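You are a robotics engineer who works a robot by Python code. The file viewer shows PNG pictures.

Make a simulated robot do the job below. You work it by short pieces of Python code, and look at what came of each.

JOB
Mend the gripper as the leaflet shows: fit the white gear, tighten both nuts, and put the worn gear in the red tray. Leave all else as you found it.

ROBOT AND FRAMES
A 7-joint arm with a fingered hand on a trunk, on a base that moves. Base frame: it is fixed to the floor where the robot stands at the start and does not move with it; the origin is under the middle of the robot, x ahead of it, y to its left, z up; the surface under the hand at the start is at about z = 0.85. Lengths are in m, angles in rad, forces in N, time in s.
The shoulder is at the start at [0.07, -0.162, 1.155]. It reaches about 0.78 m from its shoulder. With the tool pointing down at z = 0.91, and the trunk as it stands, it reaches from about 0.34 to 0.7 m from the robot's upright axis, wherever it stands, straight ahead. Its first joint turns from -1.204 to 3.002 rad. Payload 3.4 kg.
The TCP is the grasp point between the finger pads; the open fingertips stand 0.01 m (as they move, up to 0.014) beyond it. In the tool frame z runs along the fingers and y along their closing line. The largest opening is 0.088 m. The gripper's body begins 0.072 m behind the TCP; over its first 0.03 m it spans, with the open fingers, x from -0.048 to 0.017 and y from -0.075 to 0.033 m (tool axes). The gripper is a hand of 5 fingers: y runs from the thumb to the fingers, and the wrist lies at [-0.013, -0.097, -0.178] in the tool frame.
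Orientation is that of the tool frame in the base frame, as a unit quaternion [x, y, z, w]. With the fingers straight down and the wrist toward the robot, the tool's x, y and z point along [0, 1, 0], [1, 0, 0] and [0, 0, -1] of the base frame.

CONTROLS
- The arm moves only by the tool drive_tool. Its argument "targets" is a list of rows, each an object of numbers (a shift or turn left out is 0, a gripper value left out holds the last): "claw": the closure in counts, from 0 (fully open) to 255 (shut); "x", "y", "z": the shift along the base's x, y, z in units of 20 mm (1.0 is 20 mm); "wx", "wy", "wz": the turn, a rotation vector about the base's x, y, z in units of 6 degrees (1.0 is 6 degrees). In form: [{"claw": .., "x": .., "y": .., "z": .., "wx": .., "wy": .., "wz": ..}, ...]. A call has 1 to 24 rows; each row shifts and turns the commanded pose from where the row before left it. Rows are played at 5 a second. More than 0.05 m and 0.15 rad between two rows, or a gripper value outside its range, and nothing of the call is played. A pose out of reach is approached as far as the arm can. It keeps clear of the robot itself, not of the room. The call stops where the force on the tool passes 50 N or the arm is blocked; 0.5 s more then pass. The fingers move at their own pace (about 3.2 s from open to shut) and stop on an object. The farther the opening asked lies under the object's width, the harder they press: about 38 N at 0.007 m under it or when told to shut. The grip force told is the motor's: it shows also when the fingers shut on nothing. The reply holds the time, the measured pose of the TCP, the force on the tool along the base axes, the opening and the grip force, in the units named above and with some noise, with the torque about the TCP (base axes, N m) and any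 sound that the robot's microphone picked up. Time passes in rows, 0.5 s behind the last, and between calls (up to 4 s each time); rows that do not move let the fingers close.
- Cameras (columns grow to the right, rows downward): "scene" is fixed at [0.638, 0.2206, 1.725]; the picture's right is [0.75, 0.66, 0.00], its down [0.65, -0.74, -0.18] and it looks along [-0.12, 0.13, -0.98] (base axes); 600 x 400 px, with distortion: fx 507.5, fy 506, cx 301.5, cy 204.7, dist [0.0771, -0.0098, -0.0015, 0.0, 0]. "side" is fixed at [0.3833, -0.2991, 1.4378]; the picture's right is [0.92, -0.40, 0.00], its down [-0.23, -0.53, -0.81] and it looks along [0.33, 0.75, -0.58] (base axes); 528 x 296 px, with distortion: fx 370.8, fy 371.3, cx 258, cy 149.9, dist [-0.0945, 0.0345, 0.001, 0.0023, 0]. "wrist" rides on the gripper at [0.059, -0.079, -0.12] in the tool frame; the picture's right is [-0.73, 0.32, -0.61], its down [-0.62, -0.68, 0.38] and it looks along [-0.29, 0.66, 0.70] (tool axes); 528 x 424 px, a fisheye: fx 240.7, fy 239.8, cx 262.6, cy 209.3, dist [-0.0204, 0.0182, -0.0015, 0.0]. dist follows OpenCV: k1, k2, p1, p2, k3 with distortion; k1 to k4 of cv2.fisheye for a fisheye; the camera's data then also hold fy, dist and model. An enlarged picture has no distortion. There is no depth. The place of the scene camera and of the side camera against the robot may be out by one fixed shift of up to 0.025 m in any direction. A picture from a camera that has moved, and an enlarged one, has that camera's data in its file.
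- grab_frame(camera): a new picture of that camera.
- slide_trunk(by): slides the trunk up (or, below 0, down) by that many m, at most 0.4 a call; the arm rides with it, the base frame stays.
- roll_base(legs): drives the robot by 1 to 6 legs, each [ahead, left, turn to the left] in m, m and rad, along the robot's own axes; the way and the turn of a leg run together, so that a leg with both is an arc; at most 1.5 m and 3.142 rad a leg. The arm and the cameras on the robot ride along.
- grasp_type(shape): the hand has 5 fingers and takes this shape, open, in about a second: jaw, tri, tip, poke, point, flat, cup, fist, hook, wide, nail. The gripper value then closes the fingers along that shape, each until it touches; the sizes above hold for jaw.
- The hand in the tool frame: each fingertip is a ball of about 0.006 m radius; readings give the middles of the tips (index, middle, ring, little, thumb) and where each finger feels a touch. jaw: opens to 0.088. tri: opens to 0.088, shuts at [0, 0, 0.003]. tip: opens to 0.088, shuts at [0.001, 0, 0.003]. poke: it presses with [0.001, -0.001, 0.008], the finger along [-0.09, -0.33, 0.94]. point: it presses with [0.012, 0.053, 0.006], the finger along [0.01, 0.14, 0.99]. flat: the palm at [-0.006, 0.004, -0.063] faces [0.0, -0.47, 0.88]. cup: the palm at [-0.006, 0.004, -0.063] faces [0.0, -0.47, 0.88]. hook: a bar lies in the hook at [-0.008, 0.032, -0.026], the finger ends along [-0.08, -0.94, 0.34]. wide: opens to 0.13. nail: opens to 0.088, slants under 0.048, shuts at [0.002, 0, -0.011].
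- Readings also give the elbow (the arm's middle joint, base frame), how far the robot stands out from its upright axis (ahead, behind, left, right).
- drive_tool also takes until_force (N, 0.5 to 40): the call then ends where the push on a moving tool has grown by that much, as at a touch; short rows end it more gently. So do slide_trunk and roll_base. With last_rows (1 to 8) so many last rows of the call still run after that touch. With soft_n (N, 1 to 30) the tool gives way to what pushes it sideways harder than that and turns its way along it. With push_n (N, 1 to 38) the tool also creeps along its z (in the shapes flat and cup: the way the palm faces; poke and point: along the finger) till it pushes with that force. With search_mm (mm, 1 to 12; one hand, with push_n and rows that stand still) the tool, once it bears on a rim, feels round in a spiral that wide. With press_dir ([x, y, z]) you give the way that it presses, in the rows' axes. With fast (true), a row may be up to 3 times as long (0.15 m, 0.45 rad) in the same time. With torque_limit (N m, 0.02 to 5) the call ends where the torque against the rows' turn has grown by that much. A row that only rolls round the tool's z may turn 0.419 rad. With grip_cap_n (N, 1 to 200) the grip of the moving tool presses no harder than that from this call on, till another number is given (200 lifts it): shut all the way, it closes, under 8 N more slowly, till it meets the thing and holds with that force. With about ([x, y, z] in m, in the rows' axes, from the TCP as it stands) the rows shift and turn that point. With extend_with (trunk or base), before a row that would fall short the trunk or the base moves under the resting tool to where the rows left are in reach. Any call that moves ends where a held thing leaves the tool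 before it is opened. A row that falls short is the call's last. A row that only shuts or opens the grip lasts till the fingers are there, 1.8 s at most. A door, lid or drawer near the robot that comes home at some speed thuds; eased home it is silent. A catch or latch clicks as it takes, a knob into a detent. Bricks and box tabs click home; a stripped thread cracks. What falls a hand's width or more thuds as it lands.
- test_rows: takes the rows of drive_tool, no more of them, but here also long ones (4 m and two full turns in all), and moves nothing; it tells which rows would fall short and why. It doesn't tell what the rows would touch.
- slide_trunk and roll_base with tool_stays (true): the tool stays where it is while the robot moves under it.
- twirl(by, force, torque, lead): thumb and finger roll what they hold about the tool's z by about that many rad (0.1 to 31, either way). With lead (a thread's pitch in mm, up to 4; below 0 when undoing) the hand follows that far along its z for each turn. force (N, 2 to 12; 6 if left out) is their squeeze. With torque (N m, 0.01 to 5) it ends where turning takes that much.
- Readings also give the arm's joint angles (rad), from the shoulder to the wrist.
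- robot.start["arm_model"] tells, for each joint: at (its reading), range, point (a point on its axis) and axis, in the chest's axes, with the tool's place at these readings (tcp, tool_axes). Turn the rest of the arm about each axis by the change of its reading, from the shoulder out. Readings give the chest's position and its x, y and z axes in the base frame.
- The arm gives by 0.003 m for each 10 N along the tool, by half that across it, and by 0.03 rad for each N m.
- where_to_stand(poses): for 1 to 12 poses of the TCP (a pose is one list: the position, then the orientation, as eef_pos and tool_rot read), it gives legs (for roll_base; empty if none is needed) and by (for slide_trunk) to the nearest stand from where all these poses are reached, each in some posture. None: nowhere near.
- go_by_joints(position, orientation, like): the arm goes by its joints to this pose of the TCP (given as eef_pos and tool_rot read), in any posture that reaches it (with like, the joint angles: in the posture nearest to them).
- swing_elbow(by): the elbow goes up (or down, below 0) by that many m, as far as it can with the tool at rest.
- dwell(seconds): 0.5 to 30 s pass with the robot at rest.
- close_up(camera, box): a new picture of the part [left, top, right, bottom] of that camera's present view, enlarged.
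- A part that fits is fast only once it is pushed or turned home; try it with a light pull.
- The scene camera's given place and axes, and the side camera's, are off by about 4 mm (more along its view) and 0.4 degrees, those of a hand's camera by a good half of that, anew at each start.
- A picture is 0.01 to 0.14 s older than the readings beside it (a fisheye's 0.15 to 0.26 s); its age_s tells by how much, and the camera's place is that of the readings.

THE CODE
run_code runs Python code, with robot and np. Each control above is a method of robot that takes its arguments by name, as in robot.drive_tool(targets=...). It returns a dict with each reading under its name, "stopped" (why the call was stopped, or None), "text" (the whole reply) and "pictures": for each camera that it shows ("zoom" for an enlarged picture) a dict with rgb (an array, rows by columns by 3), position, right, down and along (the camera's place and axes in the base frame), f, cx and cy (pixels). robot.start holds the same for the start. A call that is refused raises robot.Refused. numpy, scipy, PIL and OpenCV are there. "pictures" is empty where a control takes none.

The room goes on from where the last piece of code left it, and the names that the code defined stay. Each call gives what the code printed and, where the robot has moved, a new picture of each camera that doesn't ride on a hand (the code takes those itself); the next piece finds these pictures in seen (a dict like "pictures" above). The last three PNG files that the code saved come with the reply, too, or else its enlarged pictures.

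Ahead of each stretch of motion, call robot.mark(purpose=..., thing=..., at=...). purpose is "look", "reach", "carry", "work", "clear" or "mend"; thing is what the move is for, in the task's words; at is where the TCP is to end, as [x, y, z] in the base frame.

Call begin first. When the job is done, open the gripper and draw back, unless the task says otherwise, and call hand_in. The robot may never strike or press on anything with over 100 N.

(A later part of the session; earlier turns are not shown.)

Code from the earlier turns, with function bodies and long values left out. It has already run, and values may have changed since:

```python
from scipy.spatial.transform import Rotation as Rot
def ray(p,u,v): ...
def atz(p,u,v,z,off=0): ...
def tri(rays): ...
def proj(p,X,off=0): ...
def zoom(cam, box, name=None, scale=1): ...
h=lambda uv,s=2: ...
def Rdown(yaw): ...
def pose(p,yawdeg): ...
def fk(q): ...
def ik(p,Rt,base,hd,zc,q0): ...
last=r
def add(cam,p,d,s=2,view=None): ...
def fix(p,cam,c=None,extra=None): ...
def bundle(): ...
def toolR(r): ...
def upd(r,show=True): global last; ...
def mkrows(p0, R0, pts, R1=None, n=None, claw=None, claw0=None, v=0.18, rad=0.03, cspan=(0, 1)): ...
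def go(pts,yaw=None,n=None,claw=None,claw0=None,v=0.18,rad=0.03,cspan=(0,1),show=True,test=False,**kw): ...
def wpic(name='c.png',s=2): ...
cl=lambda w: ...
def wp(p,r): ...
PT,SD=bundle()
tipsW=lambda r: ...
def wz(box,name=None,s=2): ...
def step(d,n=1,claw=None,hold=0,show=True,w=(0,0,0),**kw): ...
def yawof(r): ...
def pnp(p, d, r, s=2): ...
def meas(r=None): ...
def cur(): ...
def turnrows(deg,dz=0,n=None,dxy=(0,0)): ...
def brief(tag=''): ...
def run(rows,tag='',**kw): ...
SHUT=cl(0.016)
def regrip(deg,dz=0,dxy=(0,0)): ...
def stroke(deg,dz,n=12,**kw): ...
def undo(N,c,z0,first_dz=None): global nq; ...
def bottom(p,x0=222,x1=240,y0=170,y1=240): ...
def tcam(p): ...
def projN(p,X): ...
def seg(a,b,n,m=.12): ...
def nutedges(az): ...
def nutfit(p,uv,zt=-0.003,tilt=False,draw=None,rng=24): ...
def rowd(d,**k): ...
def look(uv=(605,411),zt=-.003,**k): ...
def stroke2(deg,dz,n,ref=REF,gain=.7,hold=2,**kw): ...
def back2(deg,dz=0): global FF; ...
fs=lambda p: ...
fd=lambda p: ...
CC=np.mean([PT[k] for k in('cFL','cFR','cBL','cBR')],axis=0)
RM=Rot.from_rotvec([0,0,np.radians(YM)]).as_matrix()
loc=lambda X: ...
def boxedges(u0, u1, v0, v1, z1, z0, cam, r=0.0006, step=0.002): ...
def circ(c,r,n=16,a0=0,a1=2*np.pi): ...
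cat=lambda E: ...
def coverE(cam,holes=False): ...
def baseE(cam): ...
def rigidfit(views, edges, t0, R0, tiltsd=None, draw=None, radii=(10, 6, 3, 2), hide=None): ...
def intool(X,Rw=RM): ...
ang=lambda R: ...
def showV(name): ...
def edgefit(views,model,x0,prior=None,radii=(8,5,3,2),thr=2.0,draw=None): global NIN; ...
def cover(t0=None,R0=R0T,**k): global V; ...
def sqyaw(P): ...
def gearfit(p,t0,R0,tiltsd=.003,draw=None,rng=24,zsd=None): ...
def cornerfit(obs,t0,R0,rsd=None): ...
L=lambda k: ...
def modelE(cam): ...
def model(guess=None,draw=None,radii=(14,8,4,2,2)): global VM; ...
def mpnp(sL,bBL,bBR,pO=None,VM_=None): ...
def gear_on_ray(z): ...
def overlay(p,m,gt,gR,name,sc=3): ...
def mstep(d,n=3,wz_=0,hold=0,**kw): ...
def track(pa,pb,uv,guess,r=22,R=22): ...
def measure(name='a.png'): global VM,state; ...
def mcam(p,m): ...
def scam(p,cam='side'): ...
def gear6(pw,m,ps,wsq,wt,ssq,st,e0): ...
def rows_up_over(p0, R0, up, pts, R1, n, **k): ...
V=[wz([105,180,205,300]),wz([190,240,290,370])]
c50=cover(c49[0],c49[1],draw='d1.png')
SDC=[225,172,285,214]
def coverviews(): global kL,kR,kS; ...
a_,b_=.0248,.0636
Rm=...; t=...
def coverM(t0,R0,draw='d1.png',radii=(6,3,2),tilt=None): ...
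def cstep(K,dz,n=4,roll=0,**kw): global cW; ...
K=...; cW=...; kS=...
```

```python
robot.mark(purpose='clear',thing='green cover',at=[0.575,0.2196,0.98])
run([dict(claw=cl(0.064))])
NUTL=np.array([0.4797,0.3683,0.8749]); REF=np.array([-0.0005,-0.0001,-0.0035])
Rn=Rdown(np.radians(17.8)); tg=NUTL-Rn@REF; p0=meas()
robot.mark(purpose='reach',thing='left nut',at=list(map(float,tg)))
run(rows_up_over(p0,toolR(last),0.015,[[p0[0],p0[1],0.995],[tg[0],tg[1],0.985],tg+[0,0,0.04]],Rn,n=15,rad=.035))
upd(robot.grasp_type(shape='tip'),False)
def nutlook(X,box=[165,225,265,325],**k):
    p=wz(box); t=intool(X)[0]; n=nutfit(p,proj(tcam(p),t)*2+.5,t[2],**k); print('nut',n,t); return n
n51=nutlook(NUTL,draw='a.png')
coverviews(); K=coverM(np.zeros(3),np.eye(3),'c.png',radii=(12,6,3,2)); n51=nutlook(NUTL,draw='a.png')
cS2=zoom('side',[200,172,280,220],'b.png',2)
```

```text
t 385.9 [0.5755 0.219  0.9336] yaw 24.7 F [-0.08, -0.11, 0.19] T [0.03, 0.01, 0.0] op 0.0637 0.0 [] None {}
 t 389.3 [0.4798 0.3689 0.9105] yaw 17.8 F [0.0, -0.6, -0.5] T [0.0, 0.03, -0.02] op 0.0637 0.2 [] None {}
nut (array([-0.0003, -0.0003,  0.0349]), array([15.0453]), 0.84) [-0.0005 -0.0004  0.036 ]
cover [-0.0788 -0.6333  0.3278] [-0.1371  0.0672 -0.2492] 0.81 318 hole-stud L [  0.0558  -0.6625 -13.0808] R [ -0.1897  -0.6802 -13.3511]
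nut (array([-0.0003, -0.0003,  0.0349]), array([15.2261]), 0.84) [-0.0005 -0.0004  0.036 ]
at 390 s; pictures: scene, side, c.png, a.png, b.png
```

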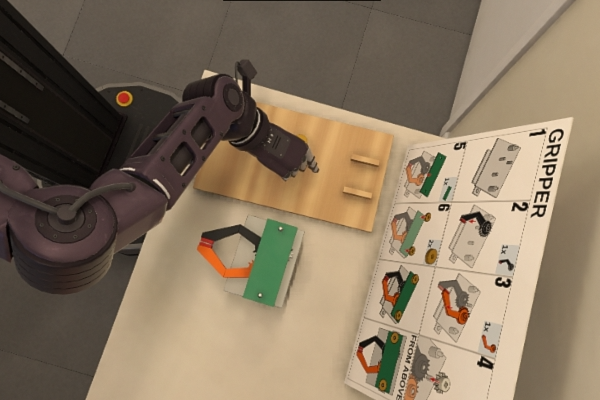

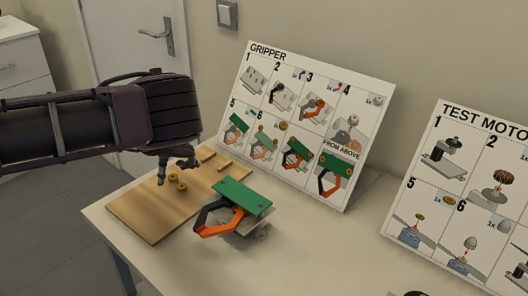

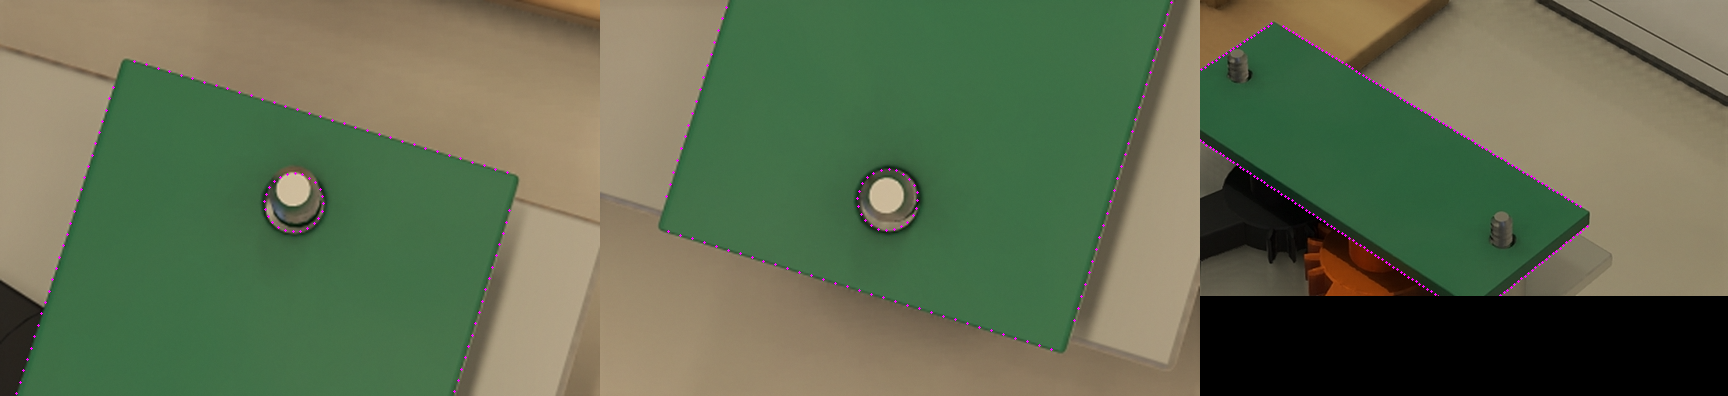

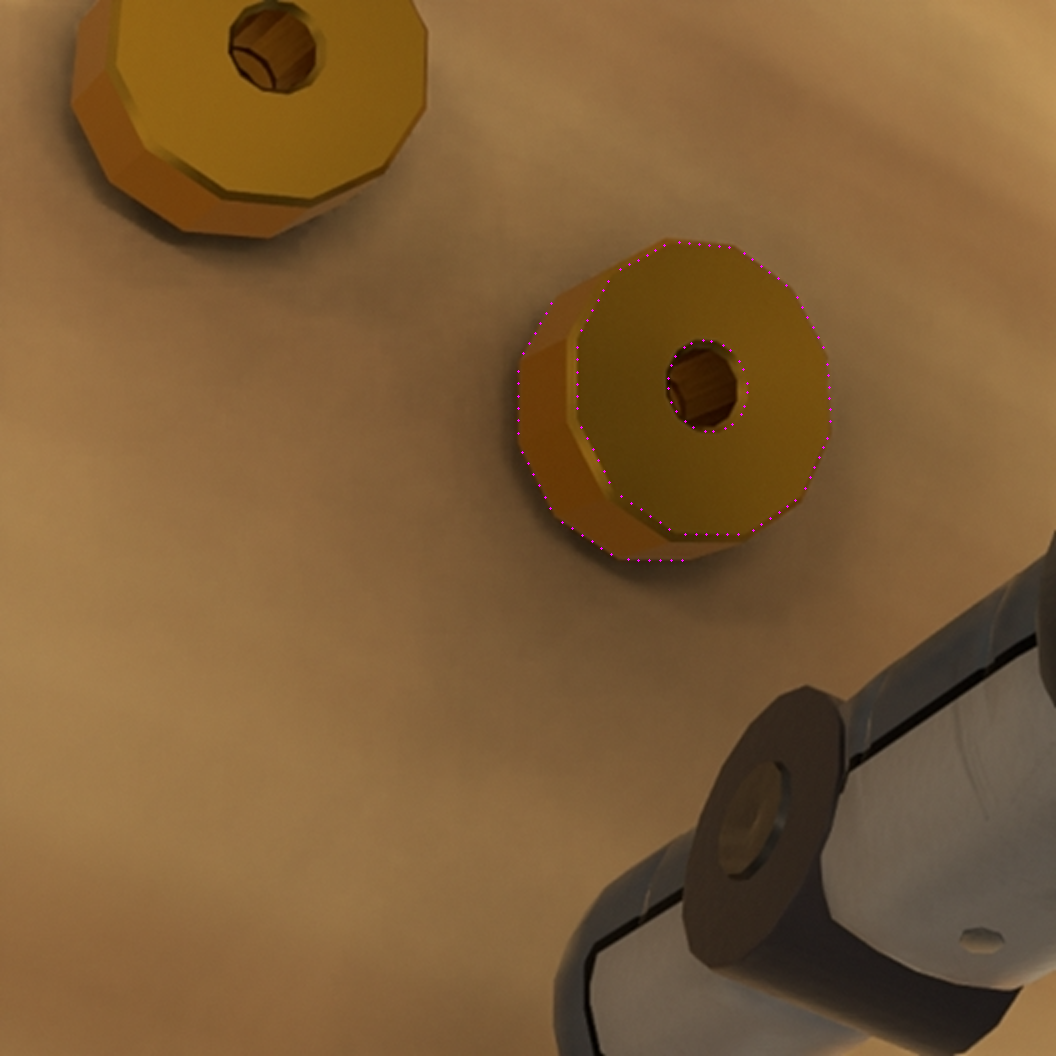

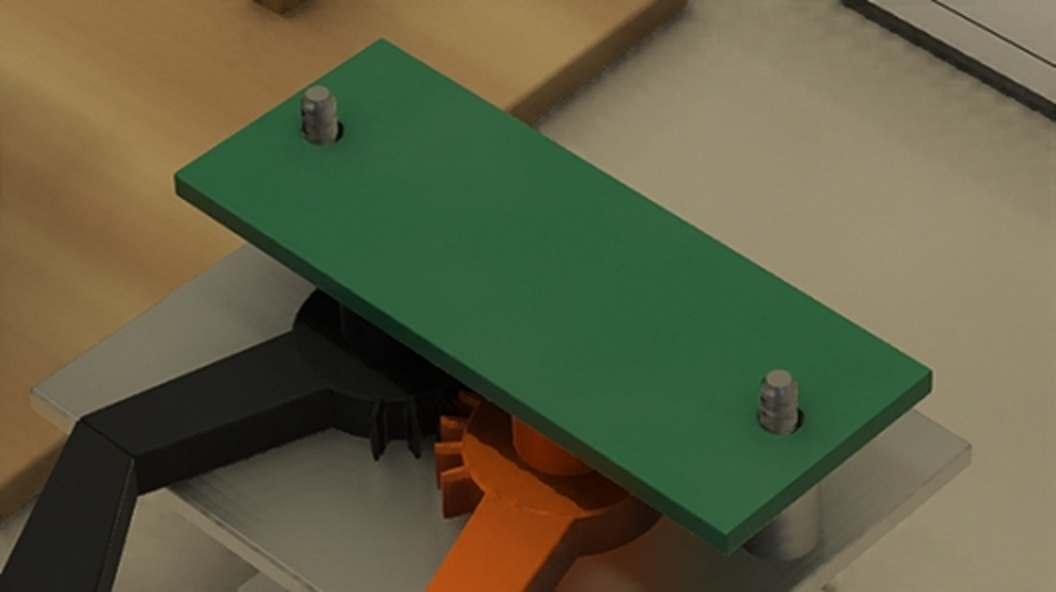

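```python
REF=np.array([-0.0005,-0.0001,-0.004])
def picknut(n0,yaw):
    d=toolR(last)@(n0[0]-REF)
    go([meas()+d],yaw,n=11,claw=cl(0.038),claw0=0,cspan=(0,.9),show=False); brief()
    n=look()
    assert n[2]>.75 and np.linalg.norm(n[0]-REF)<0.003
    if np.linalg.norm(n[0]-REF)>0.0011:
        run([rowd(toolR(last)@(n[0]-REF)*.9,claw=cl(0.032)),dict(x=0.)]); n=look()
    run([dict(claw=SHUT)]+[dict(x=0.)]*2,grip_cap_n=10)
    return look(tilt=True,draw='a.png')
n52=picknut(n51,17.8)
```

```text
t 392.9 [0.4793 0.37   0.8727] yaw 17.8 F [1.0, 0.7, -0.1] T [-0.03, 0.0, -0.01] op 0.0365 0.1 [] None {}
     nut (array([-0.0018, -0.0002, -0.0026]), array([14.8405]), 0.93)
 t 393.8 [0.4795 0.3683 0.8707] yaw 17.8 F [0.0, 0.1, -0.5] T [-0.03, 0.0, 0.05] op 0.0298 0.1 [] None {}
     nut (array([-0.0009, -0.0005, -0.0044]), array([14.8965]), 0.95)
 t 395.4 [0.4796 0.3684 0.8706] yaw 17.8 F [0.12, -0.04, 0.21] T [0.01, 0.0, -0.01] op 0.0209 10.2 [[-0.0004, 0.011, 0.002], [-0.0007, -0.0135, 0.0027]] None {}
     nut (array([-0.0006, -0.0012, -0.0054]), array([15.0908, -0.0166, -0.2064]), 0.88)
at 395 s; pictures: scene, side, a.png
```

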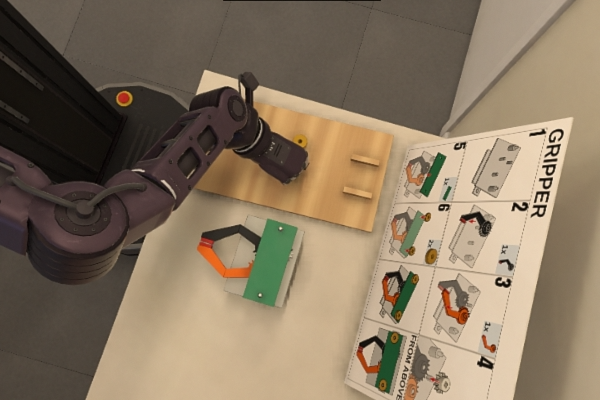

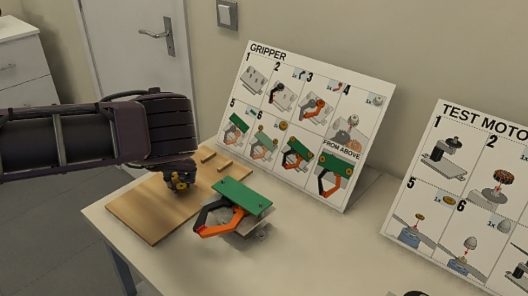

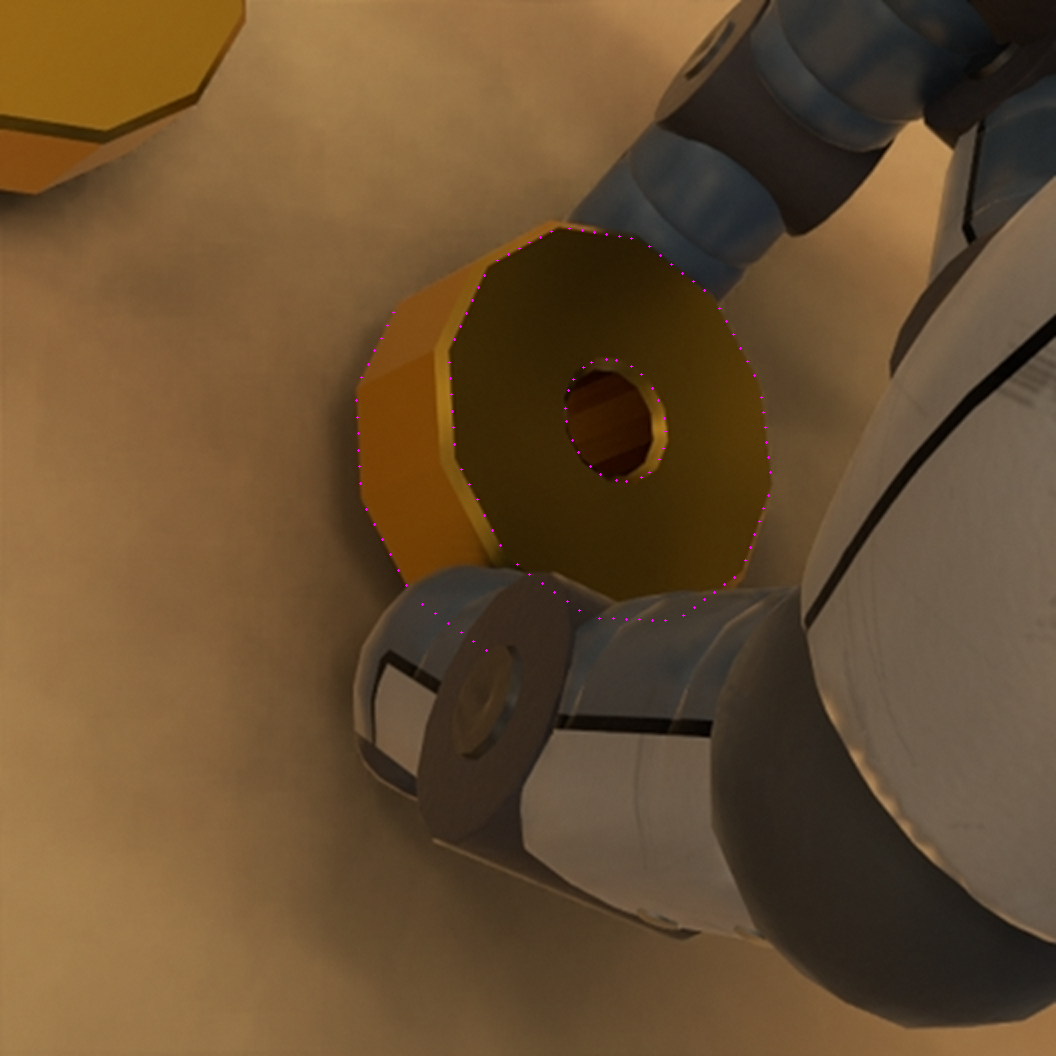

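```python
Rn=Rdown(np.radians(54)); NH=np.array([-0.0007,-0.0007,-0.0046]); tg=PT['sL']+[0.0005,0,0.0142]-Rn@NH; p0=meas()
robot.mark(purpose='carry',thing='left nut',at=list(map(float,tg-[0,0,.004])))
go([[p0[0],p0[1],0.99],[tg[0],tg[1],0.99],tg+[0,0,0.007]],Rn,v=0.14,rad=0.035,show=False); brief(); print(last['joint angles'])
print(robot.test_rows(targets=[dict(z=-.55)]+[dict(wz=-10/6.)]*12)['text'])
KT,KR=K[0],K[1]
def studoff(key,boxes,draw='a.png'):
    global V,cN,nN
    V=[wz(b) for b in boxes]
    t0,R0=intool(CC+RM@KT,RM@KR)
    cN=rigidfit(V,lambda cam:cat(boxedges(-.025,.025,-.064,.064,0,-.005,cam)),t0,R0,tiltsd=.002,draw=draw,radii=(16,10,6,3,2)); k=NIN
    nN=look(uv=(612,418),zt=-.004,tilt=True,draw='b.png')
    Rn_=Rot.from_rotvec(np.radians([nN[1][1],nN[1][2],0])).as_matrix()
    toM=lambda X: KT+KR@(cN[1].T@(X-cN[0]))
    top=(toM(nN[0])-L(key))*1000; bot=(toM(nN[0]+Rn_@[0,0,.0142])-L(key))*1000
    print('cover fit',cN[2],k,(cN[0]-t0)*1000,np.degrees(Rot.from_matrix(R0.T@cN[1]).as_rotvec()),'| nut top-stud',top,'bottom-stud',bot); return top,bot
wpic('c.png')
NB=[[190,200,310,320],[240,280,360,400]]
o=studoff('sL',NB)
```

```text
t 398.6 [0.5513 0.2699 0.9623] yaw 53.9 F [0.0, -0.9, 0.1] T [0.01, -0.01, 0.02] op 0.0209 9.9 [[0.0001, 0.0113, 0.0029], [0.0001, -0.0141, 0.003]] None {}
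[1.689, 0.721, -2.183, 1.719, -2.115, 0.49, -2.292]
every row is in reach
fingertips at the last pose, as now bent (base frame): [[0.558, 0.257, 0.949], [0.545, 0.271, 1.002], [0.531, 0.268, 1.007], [0.522, 0.264, 1.011], [0.545, 0.288, 0.95]]
     nut (array([-0.0006, -0.0012, -0.0055]), array([15.0752,  0.1222, -0.4093]), 0.92)
cover fit 0.93 148 [-1.9593  0.2911  1.8986] [0.0151 0.0398 0.098 ] | nut top-stud [-1.9399  0.9278 23.3232] bottom-stud [-1.8685  0.8623  9.1235]
at 399 s; pictures: scene, side, c.png, a.png, b.png
```

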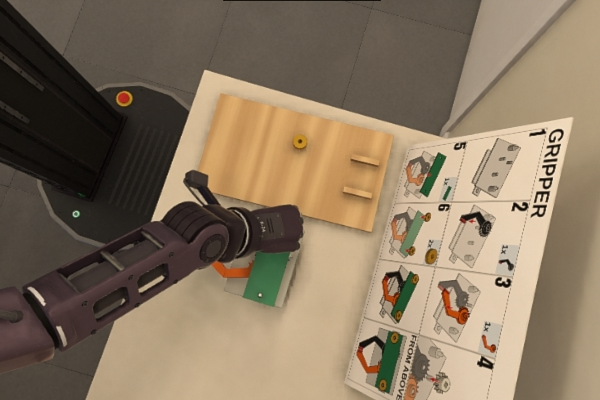

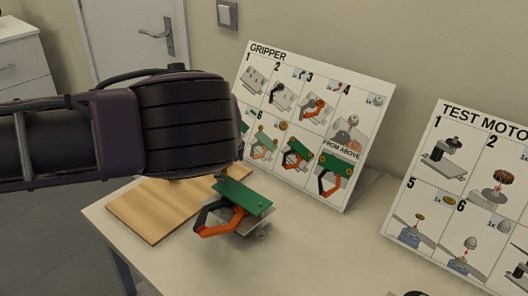

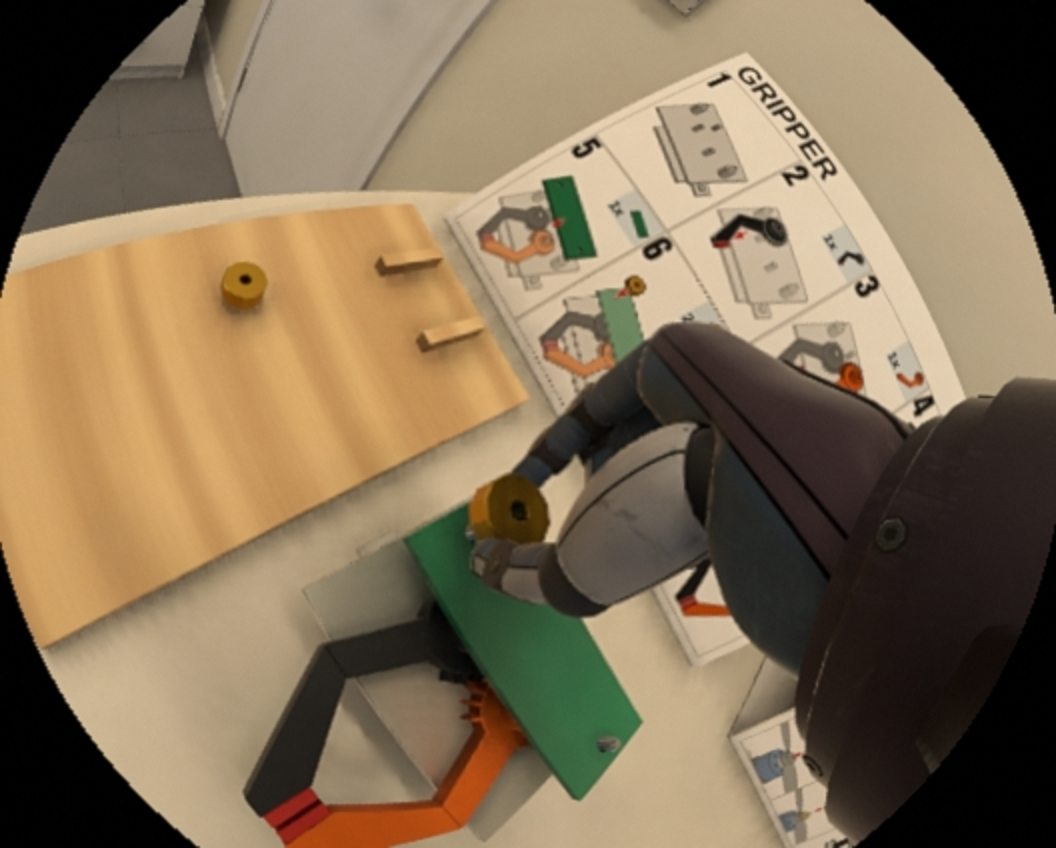

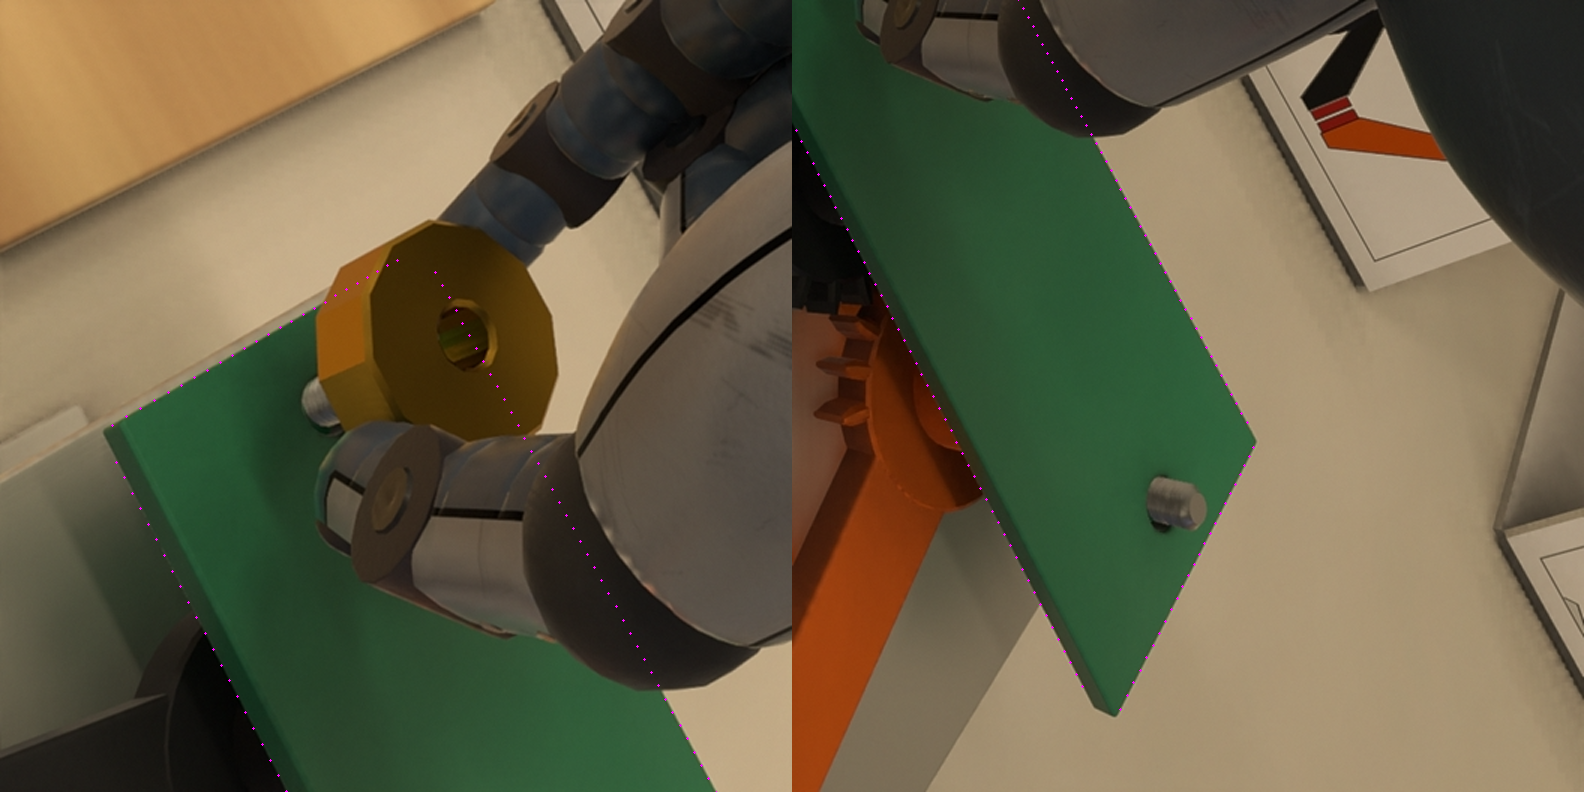

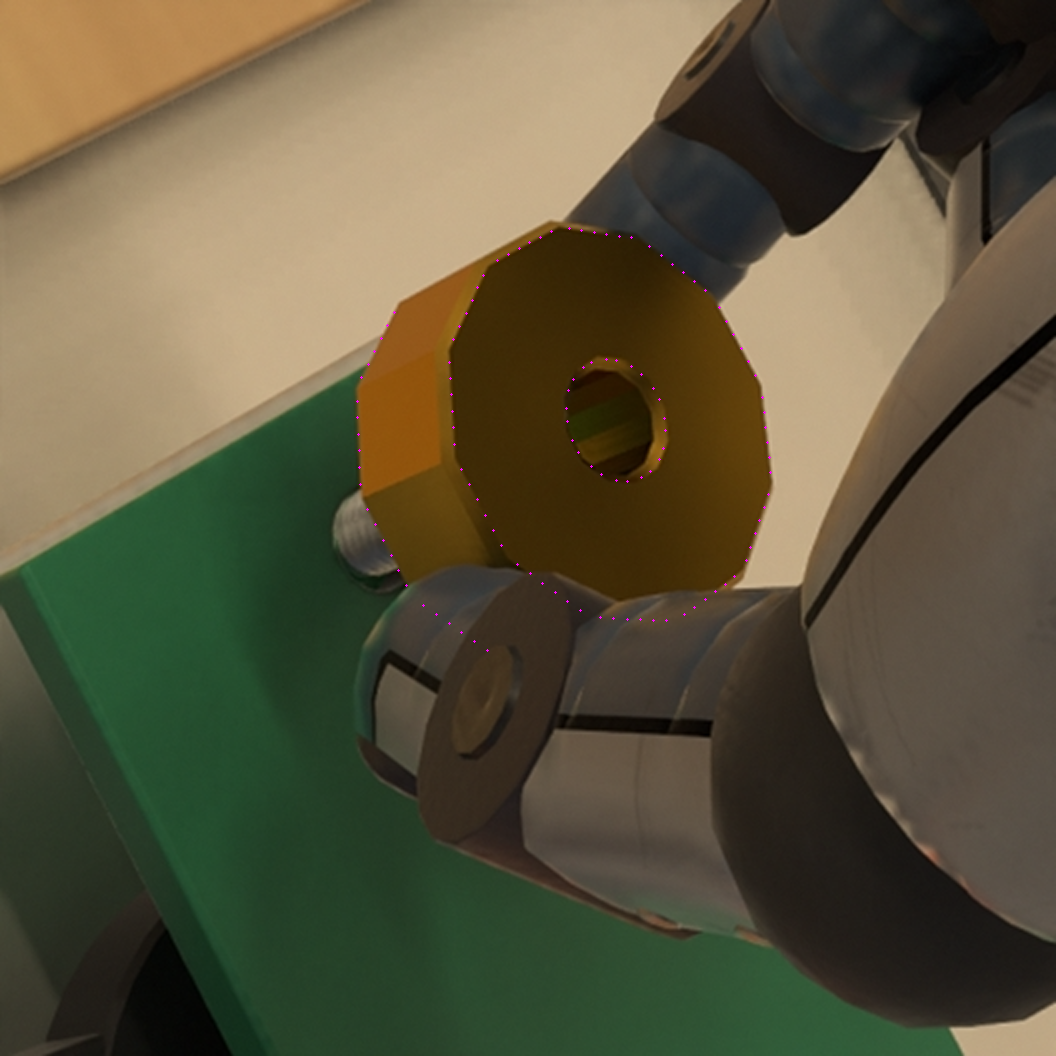

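```python
robot.mark(purpose='carry',thing='left nut',at=[0.5526,0.2698,0.951])
mstep([1.6,-0.8,-5.5],n=4,hold=1)
top,bot=studoff('sL',NB)
```

```text
t 399.7 [0.5541 0.2698 0.9585] yaw 53.7 F [-0.8, -0.1, -1.0] T [0.0, 0.01, 0.0] op 0.0192 9.5 [[0.0003, 0.0121, 0.0042], [0.0001, -0.0124, 0.0021]] None {}
     nut (array([-0.0005, -0.0001, -0.005 ]), array([13.8537,  0.799 , -0.6249]), 0.9)
cover fit 0.94 151 [-2.1741  0.4069  0.7653] [-0.0149  0.016  -0.0271] | nut top-stud [ 1.1319  0.473  17.9739] bottom-stud [1.0976 0.2675 3.7754]
at 400 s; pictures: scene, side, a.png, b.png
```

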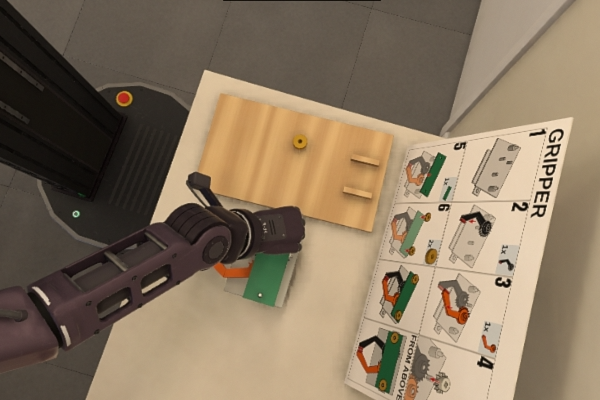

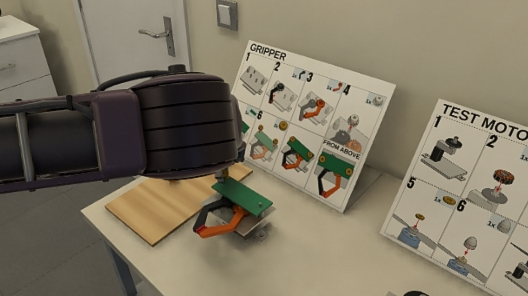

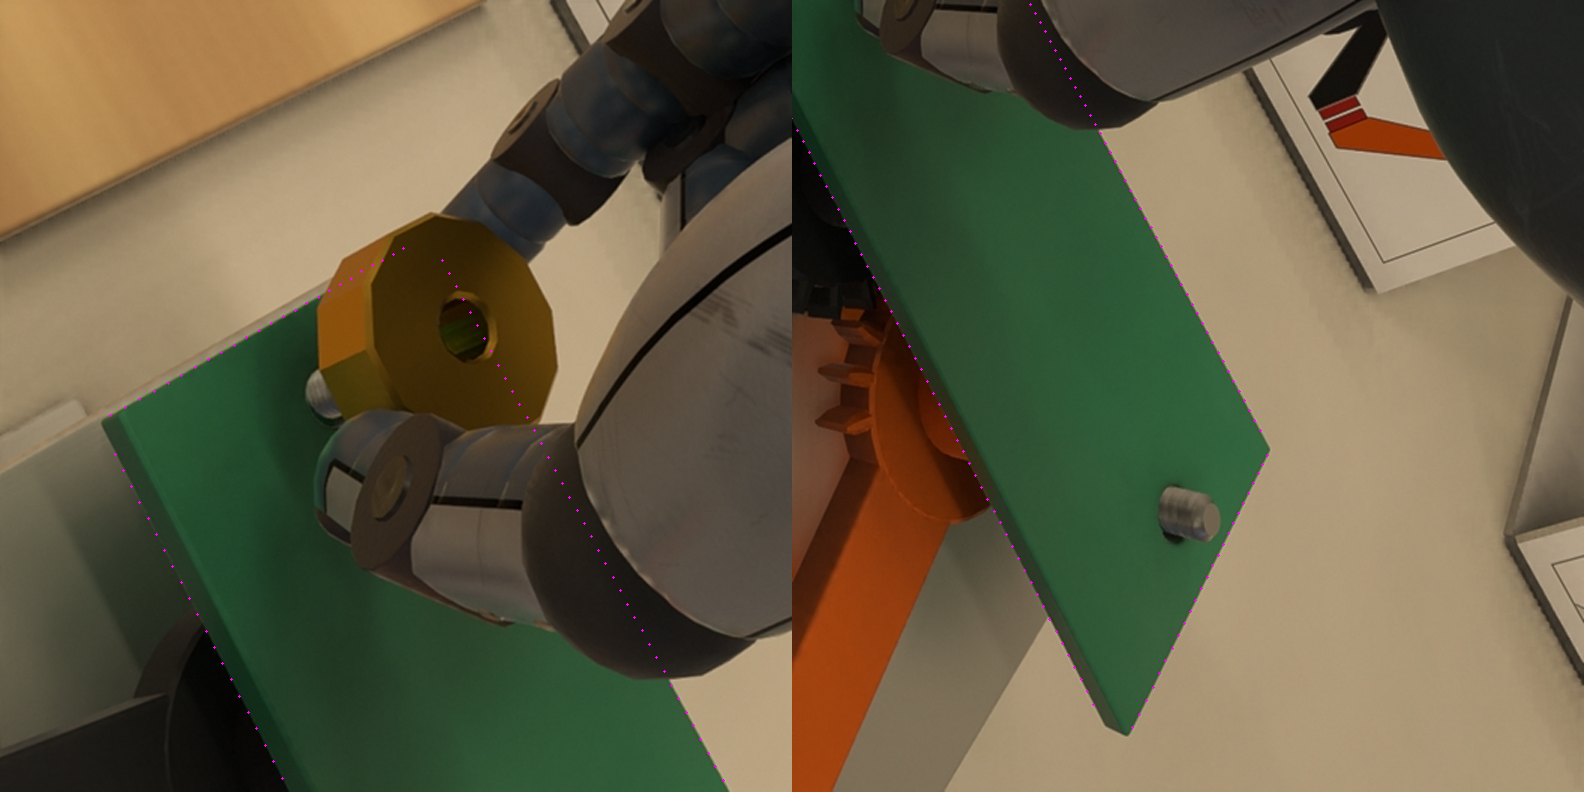

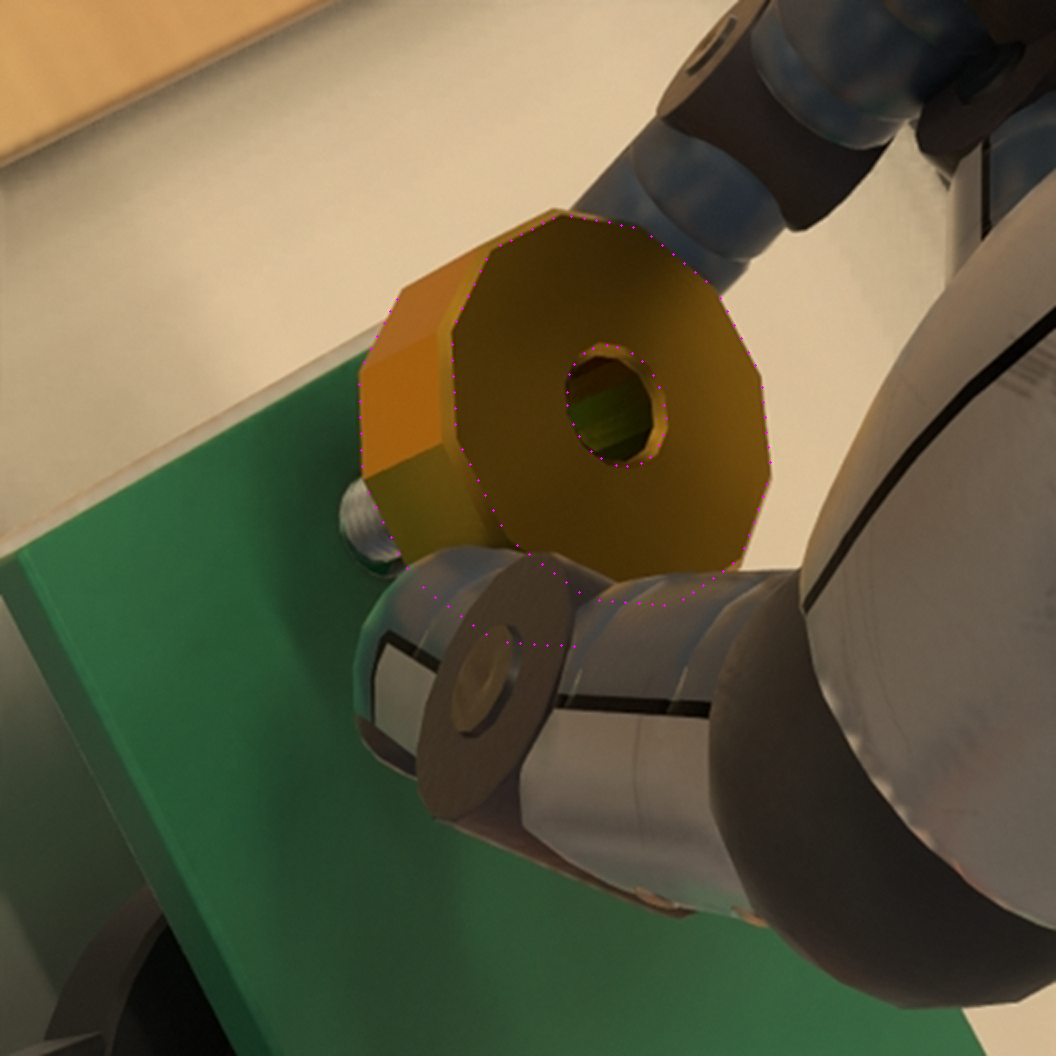

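```python
mstep([-1.1,-0.2,-2.3],n=3,hold=1)
top,bot=studoff('sL',NB)
```

```text
t 400.6 [0.5541 0.2703 0.956 ] yaw 53.7 F [-1.2, -0.1, -0.8] T [-0.01, -0.01, 0.01] op 0.0193 9.8 [[0.0008, 0.011, 0.0043], [0.0004, -0.0128, 0.0025]] None {}
     nut (array([-0.0001, -0.0003, -0.0051]), array([15.8656,  0.826 ,  0.132 ]), 0.9)
cover fit 0.92 160 [-1.9238  1.024   0.2622] [ 0.012   0.0152 -0.0883] | nut top-stud [ 0.54    0.6669 15.0666] bottom-stud [0.4069 0.6554 0.8672]
at 401 s; pictures: scene, side, a.png, b.png
```

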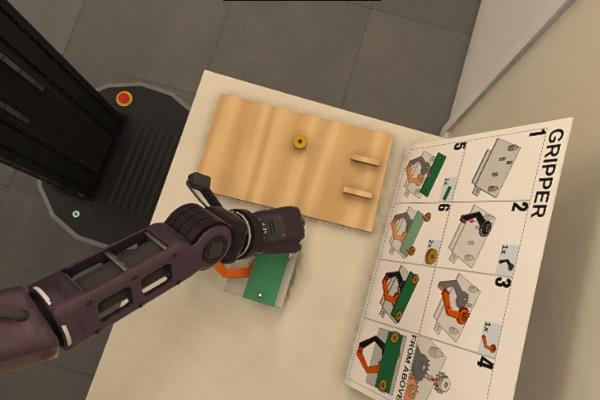

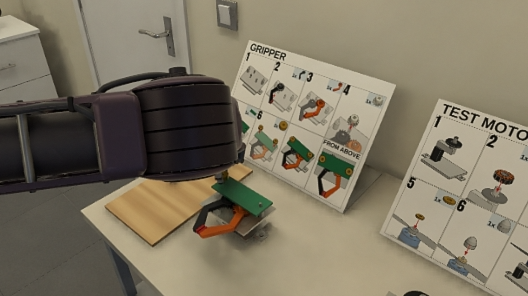

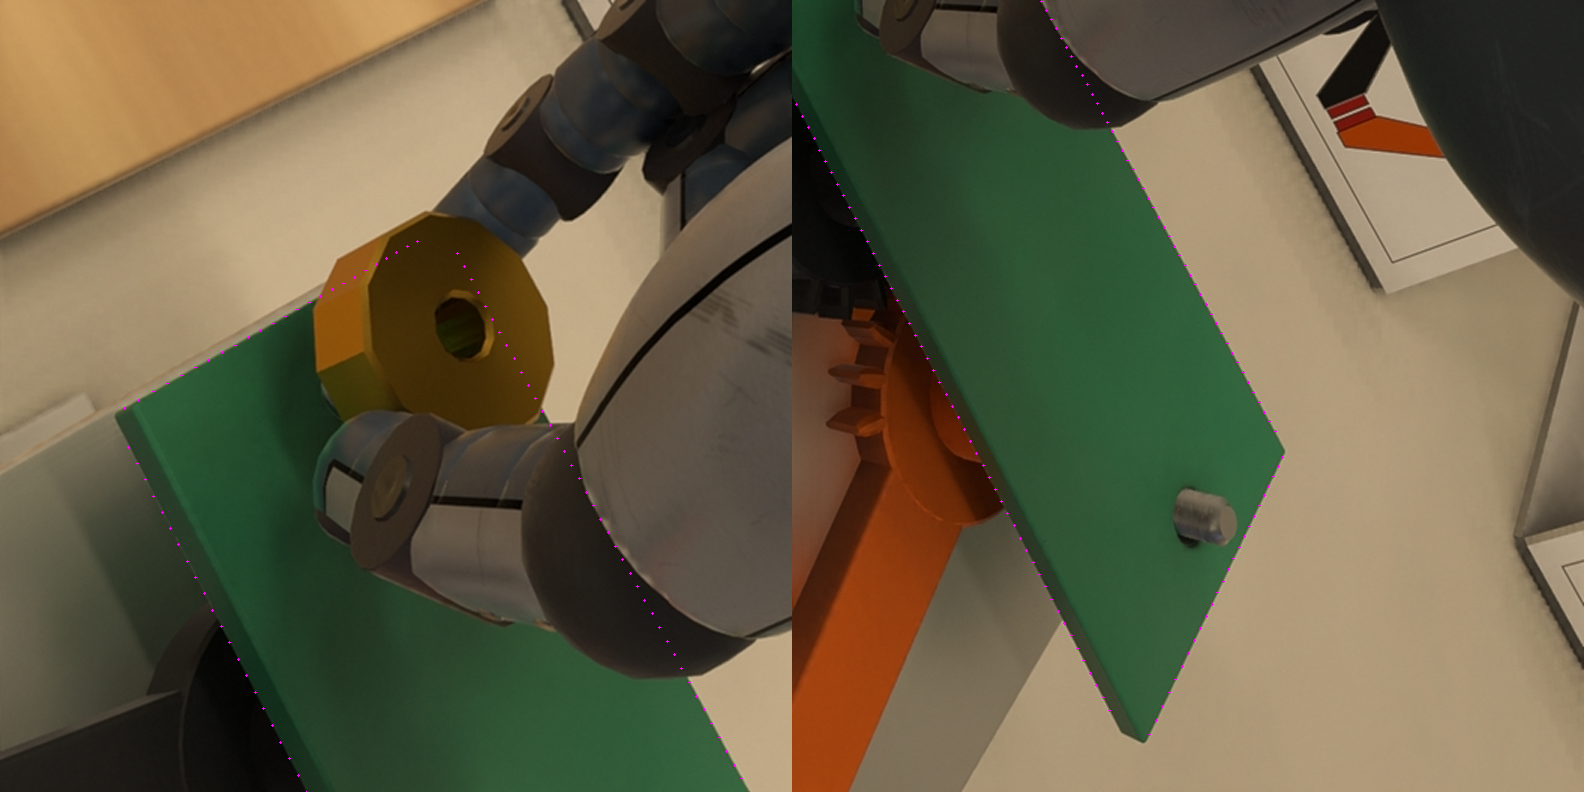

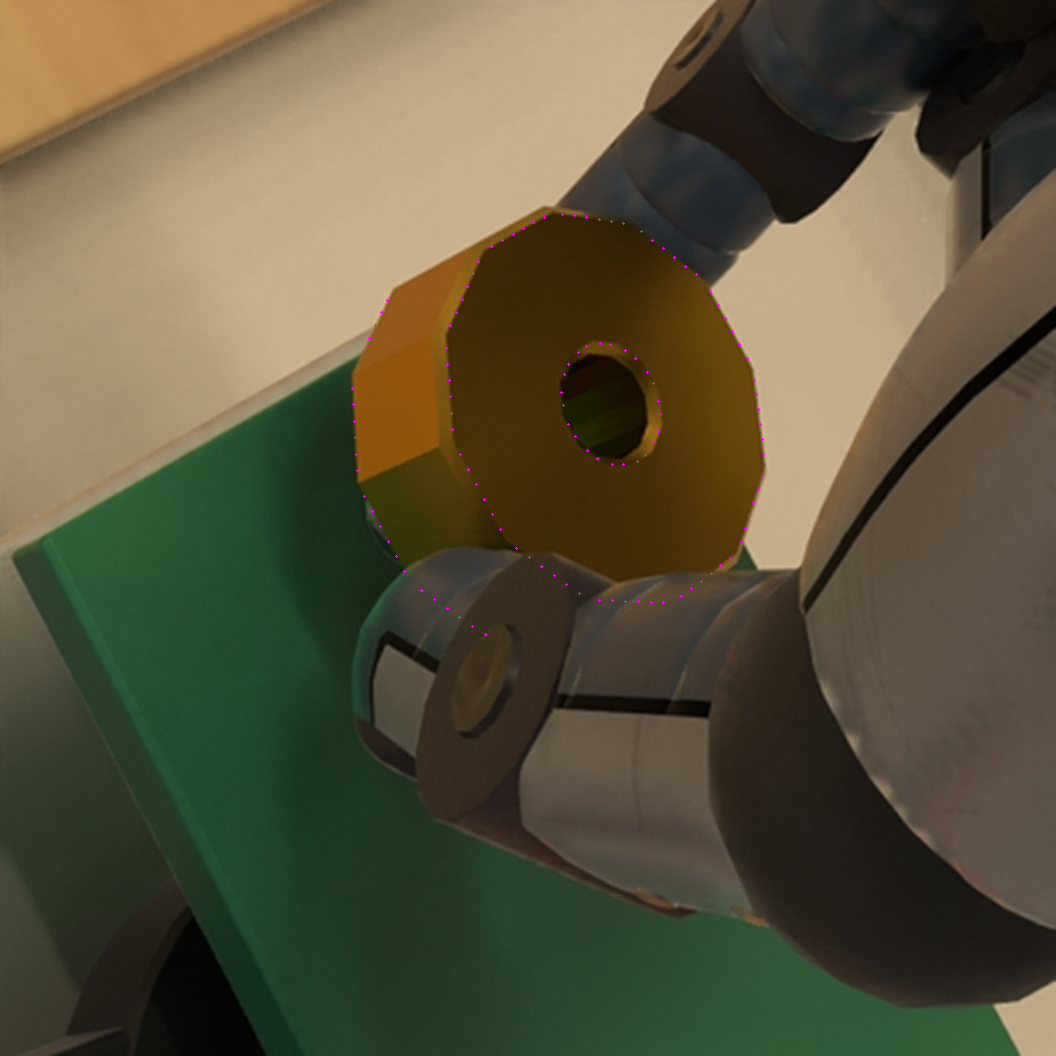

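```python
mstep([-0.4,-0.6,-5.5],n=7,hold=2,until_force=3)
print(last['text'])
top,bot=studoff('sL',NB)
```

```text
t 402.6 [0.5531 0.2691 0.9499] yaw 53.7 F [0.51, 1.18, 0.55] T [0.0, -0.03, 0.0] op 0.0192 9.7 [[0.0011, 0.0127, 0.0049], [0.0015, -0.0126, 0.002]] None {}
t: 402.6
eef_pos: [0.5528, 0.2707, 0.9501]
tool_rot: [0.311, 0.95, 0.003, 0.0]
wrist_force: [0.8, 1.2, 1.1]
mean force: [0.51, 1.18, 0.55]
torque: [0.0, -0.03, 0.0]
opening: 0.0192
grasp_force: 9.7
shape: tip
fingertips: [[0.0007, 0.0159, 0.004], [-0.0081, -0.0028, -0.0502], [-0.0206, -0.0037, -0.0551], [-0.0308, -0.0048, -0.0599], [0.0, -0.0168, 0.0021]]
touch: [[0.0011, 0.0127, 0.0049], -, -, -, [0.0015, -0.0126, 0.002]]
joint angles: [1.655, 0.716, -2.178, 1.695, -2.143, 0.475, -2.283]
elbow: [0.428, -0.0262, 1.2676]
joints allow a turn about the tool's z of: [2.269, -0.175]
trunk travel left (down, up): [-0.749, 0.191]
robot x, y, heading: [-0.0009, 0.1692, 0.395]
stands out: [0.592, 0.261, 0.261, 0.425]
chest position: [0.0018, 0.1688, 1.2621]
chest axes: [[0.9219, 0.3874, -0.001], [-0.3874, 0.9219, 0.0014], [0.0015, -0.0009, 1.0]]
     nut (array([ 0.    , -0.0001, -0.0052]), array([15.7084,  0.3537,  0.1281]), 0.84)
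cover fit 0.94 154 [-1.4708  0.5266  1.4064] [ 0.0607  0.036  -0.1051] | nut top-stud [-0.1502 -0.0212 10.2252] bottom-stud [-0.1756  0.0114 -3.9748]
at 403 s; pictures: scene, side, a.png, b.png
```

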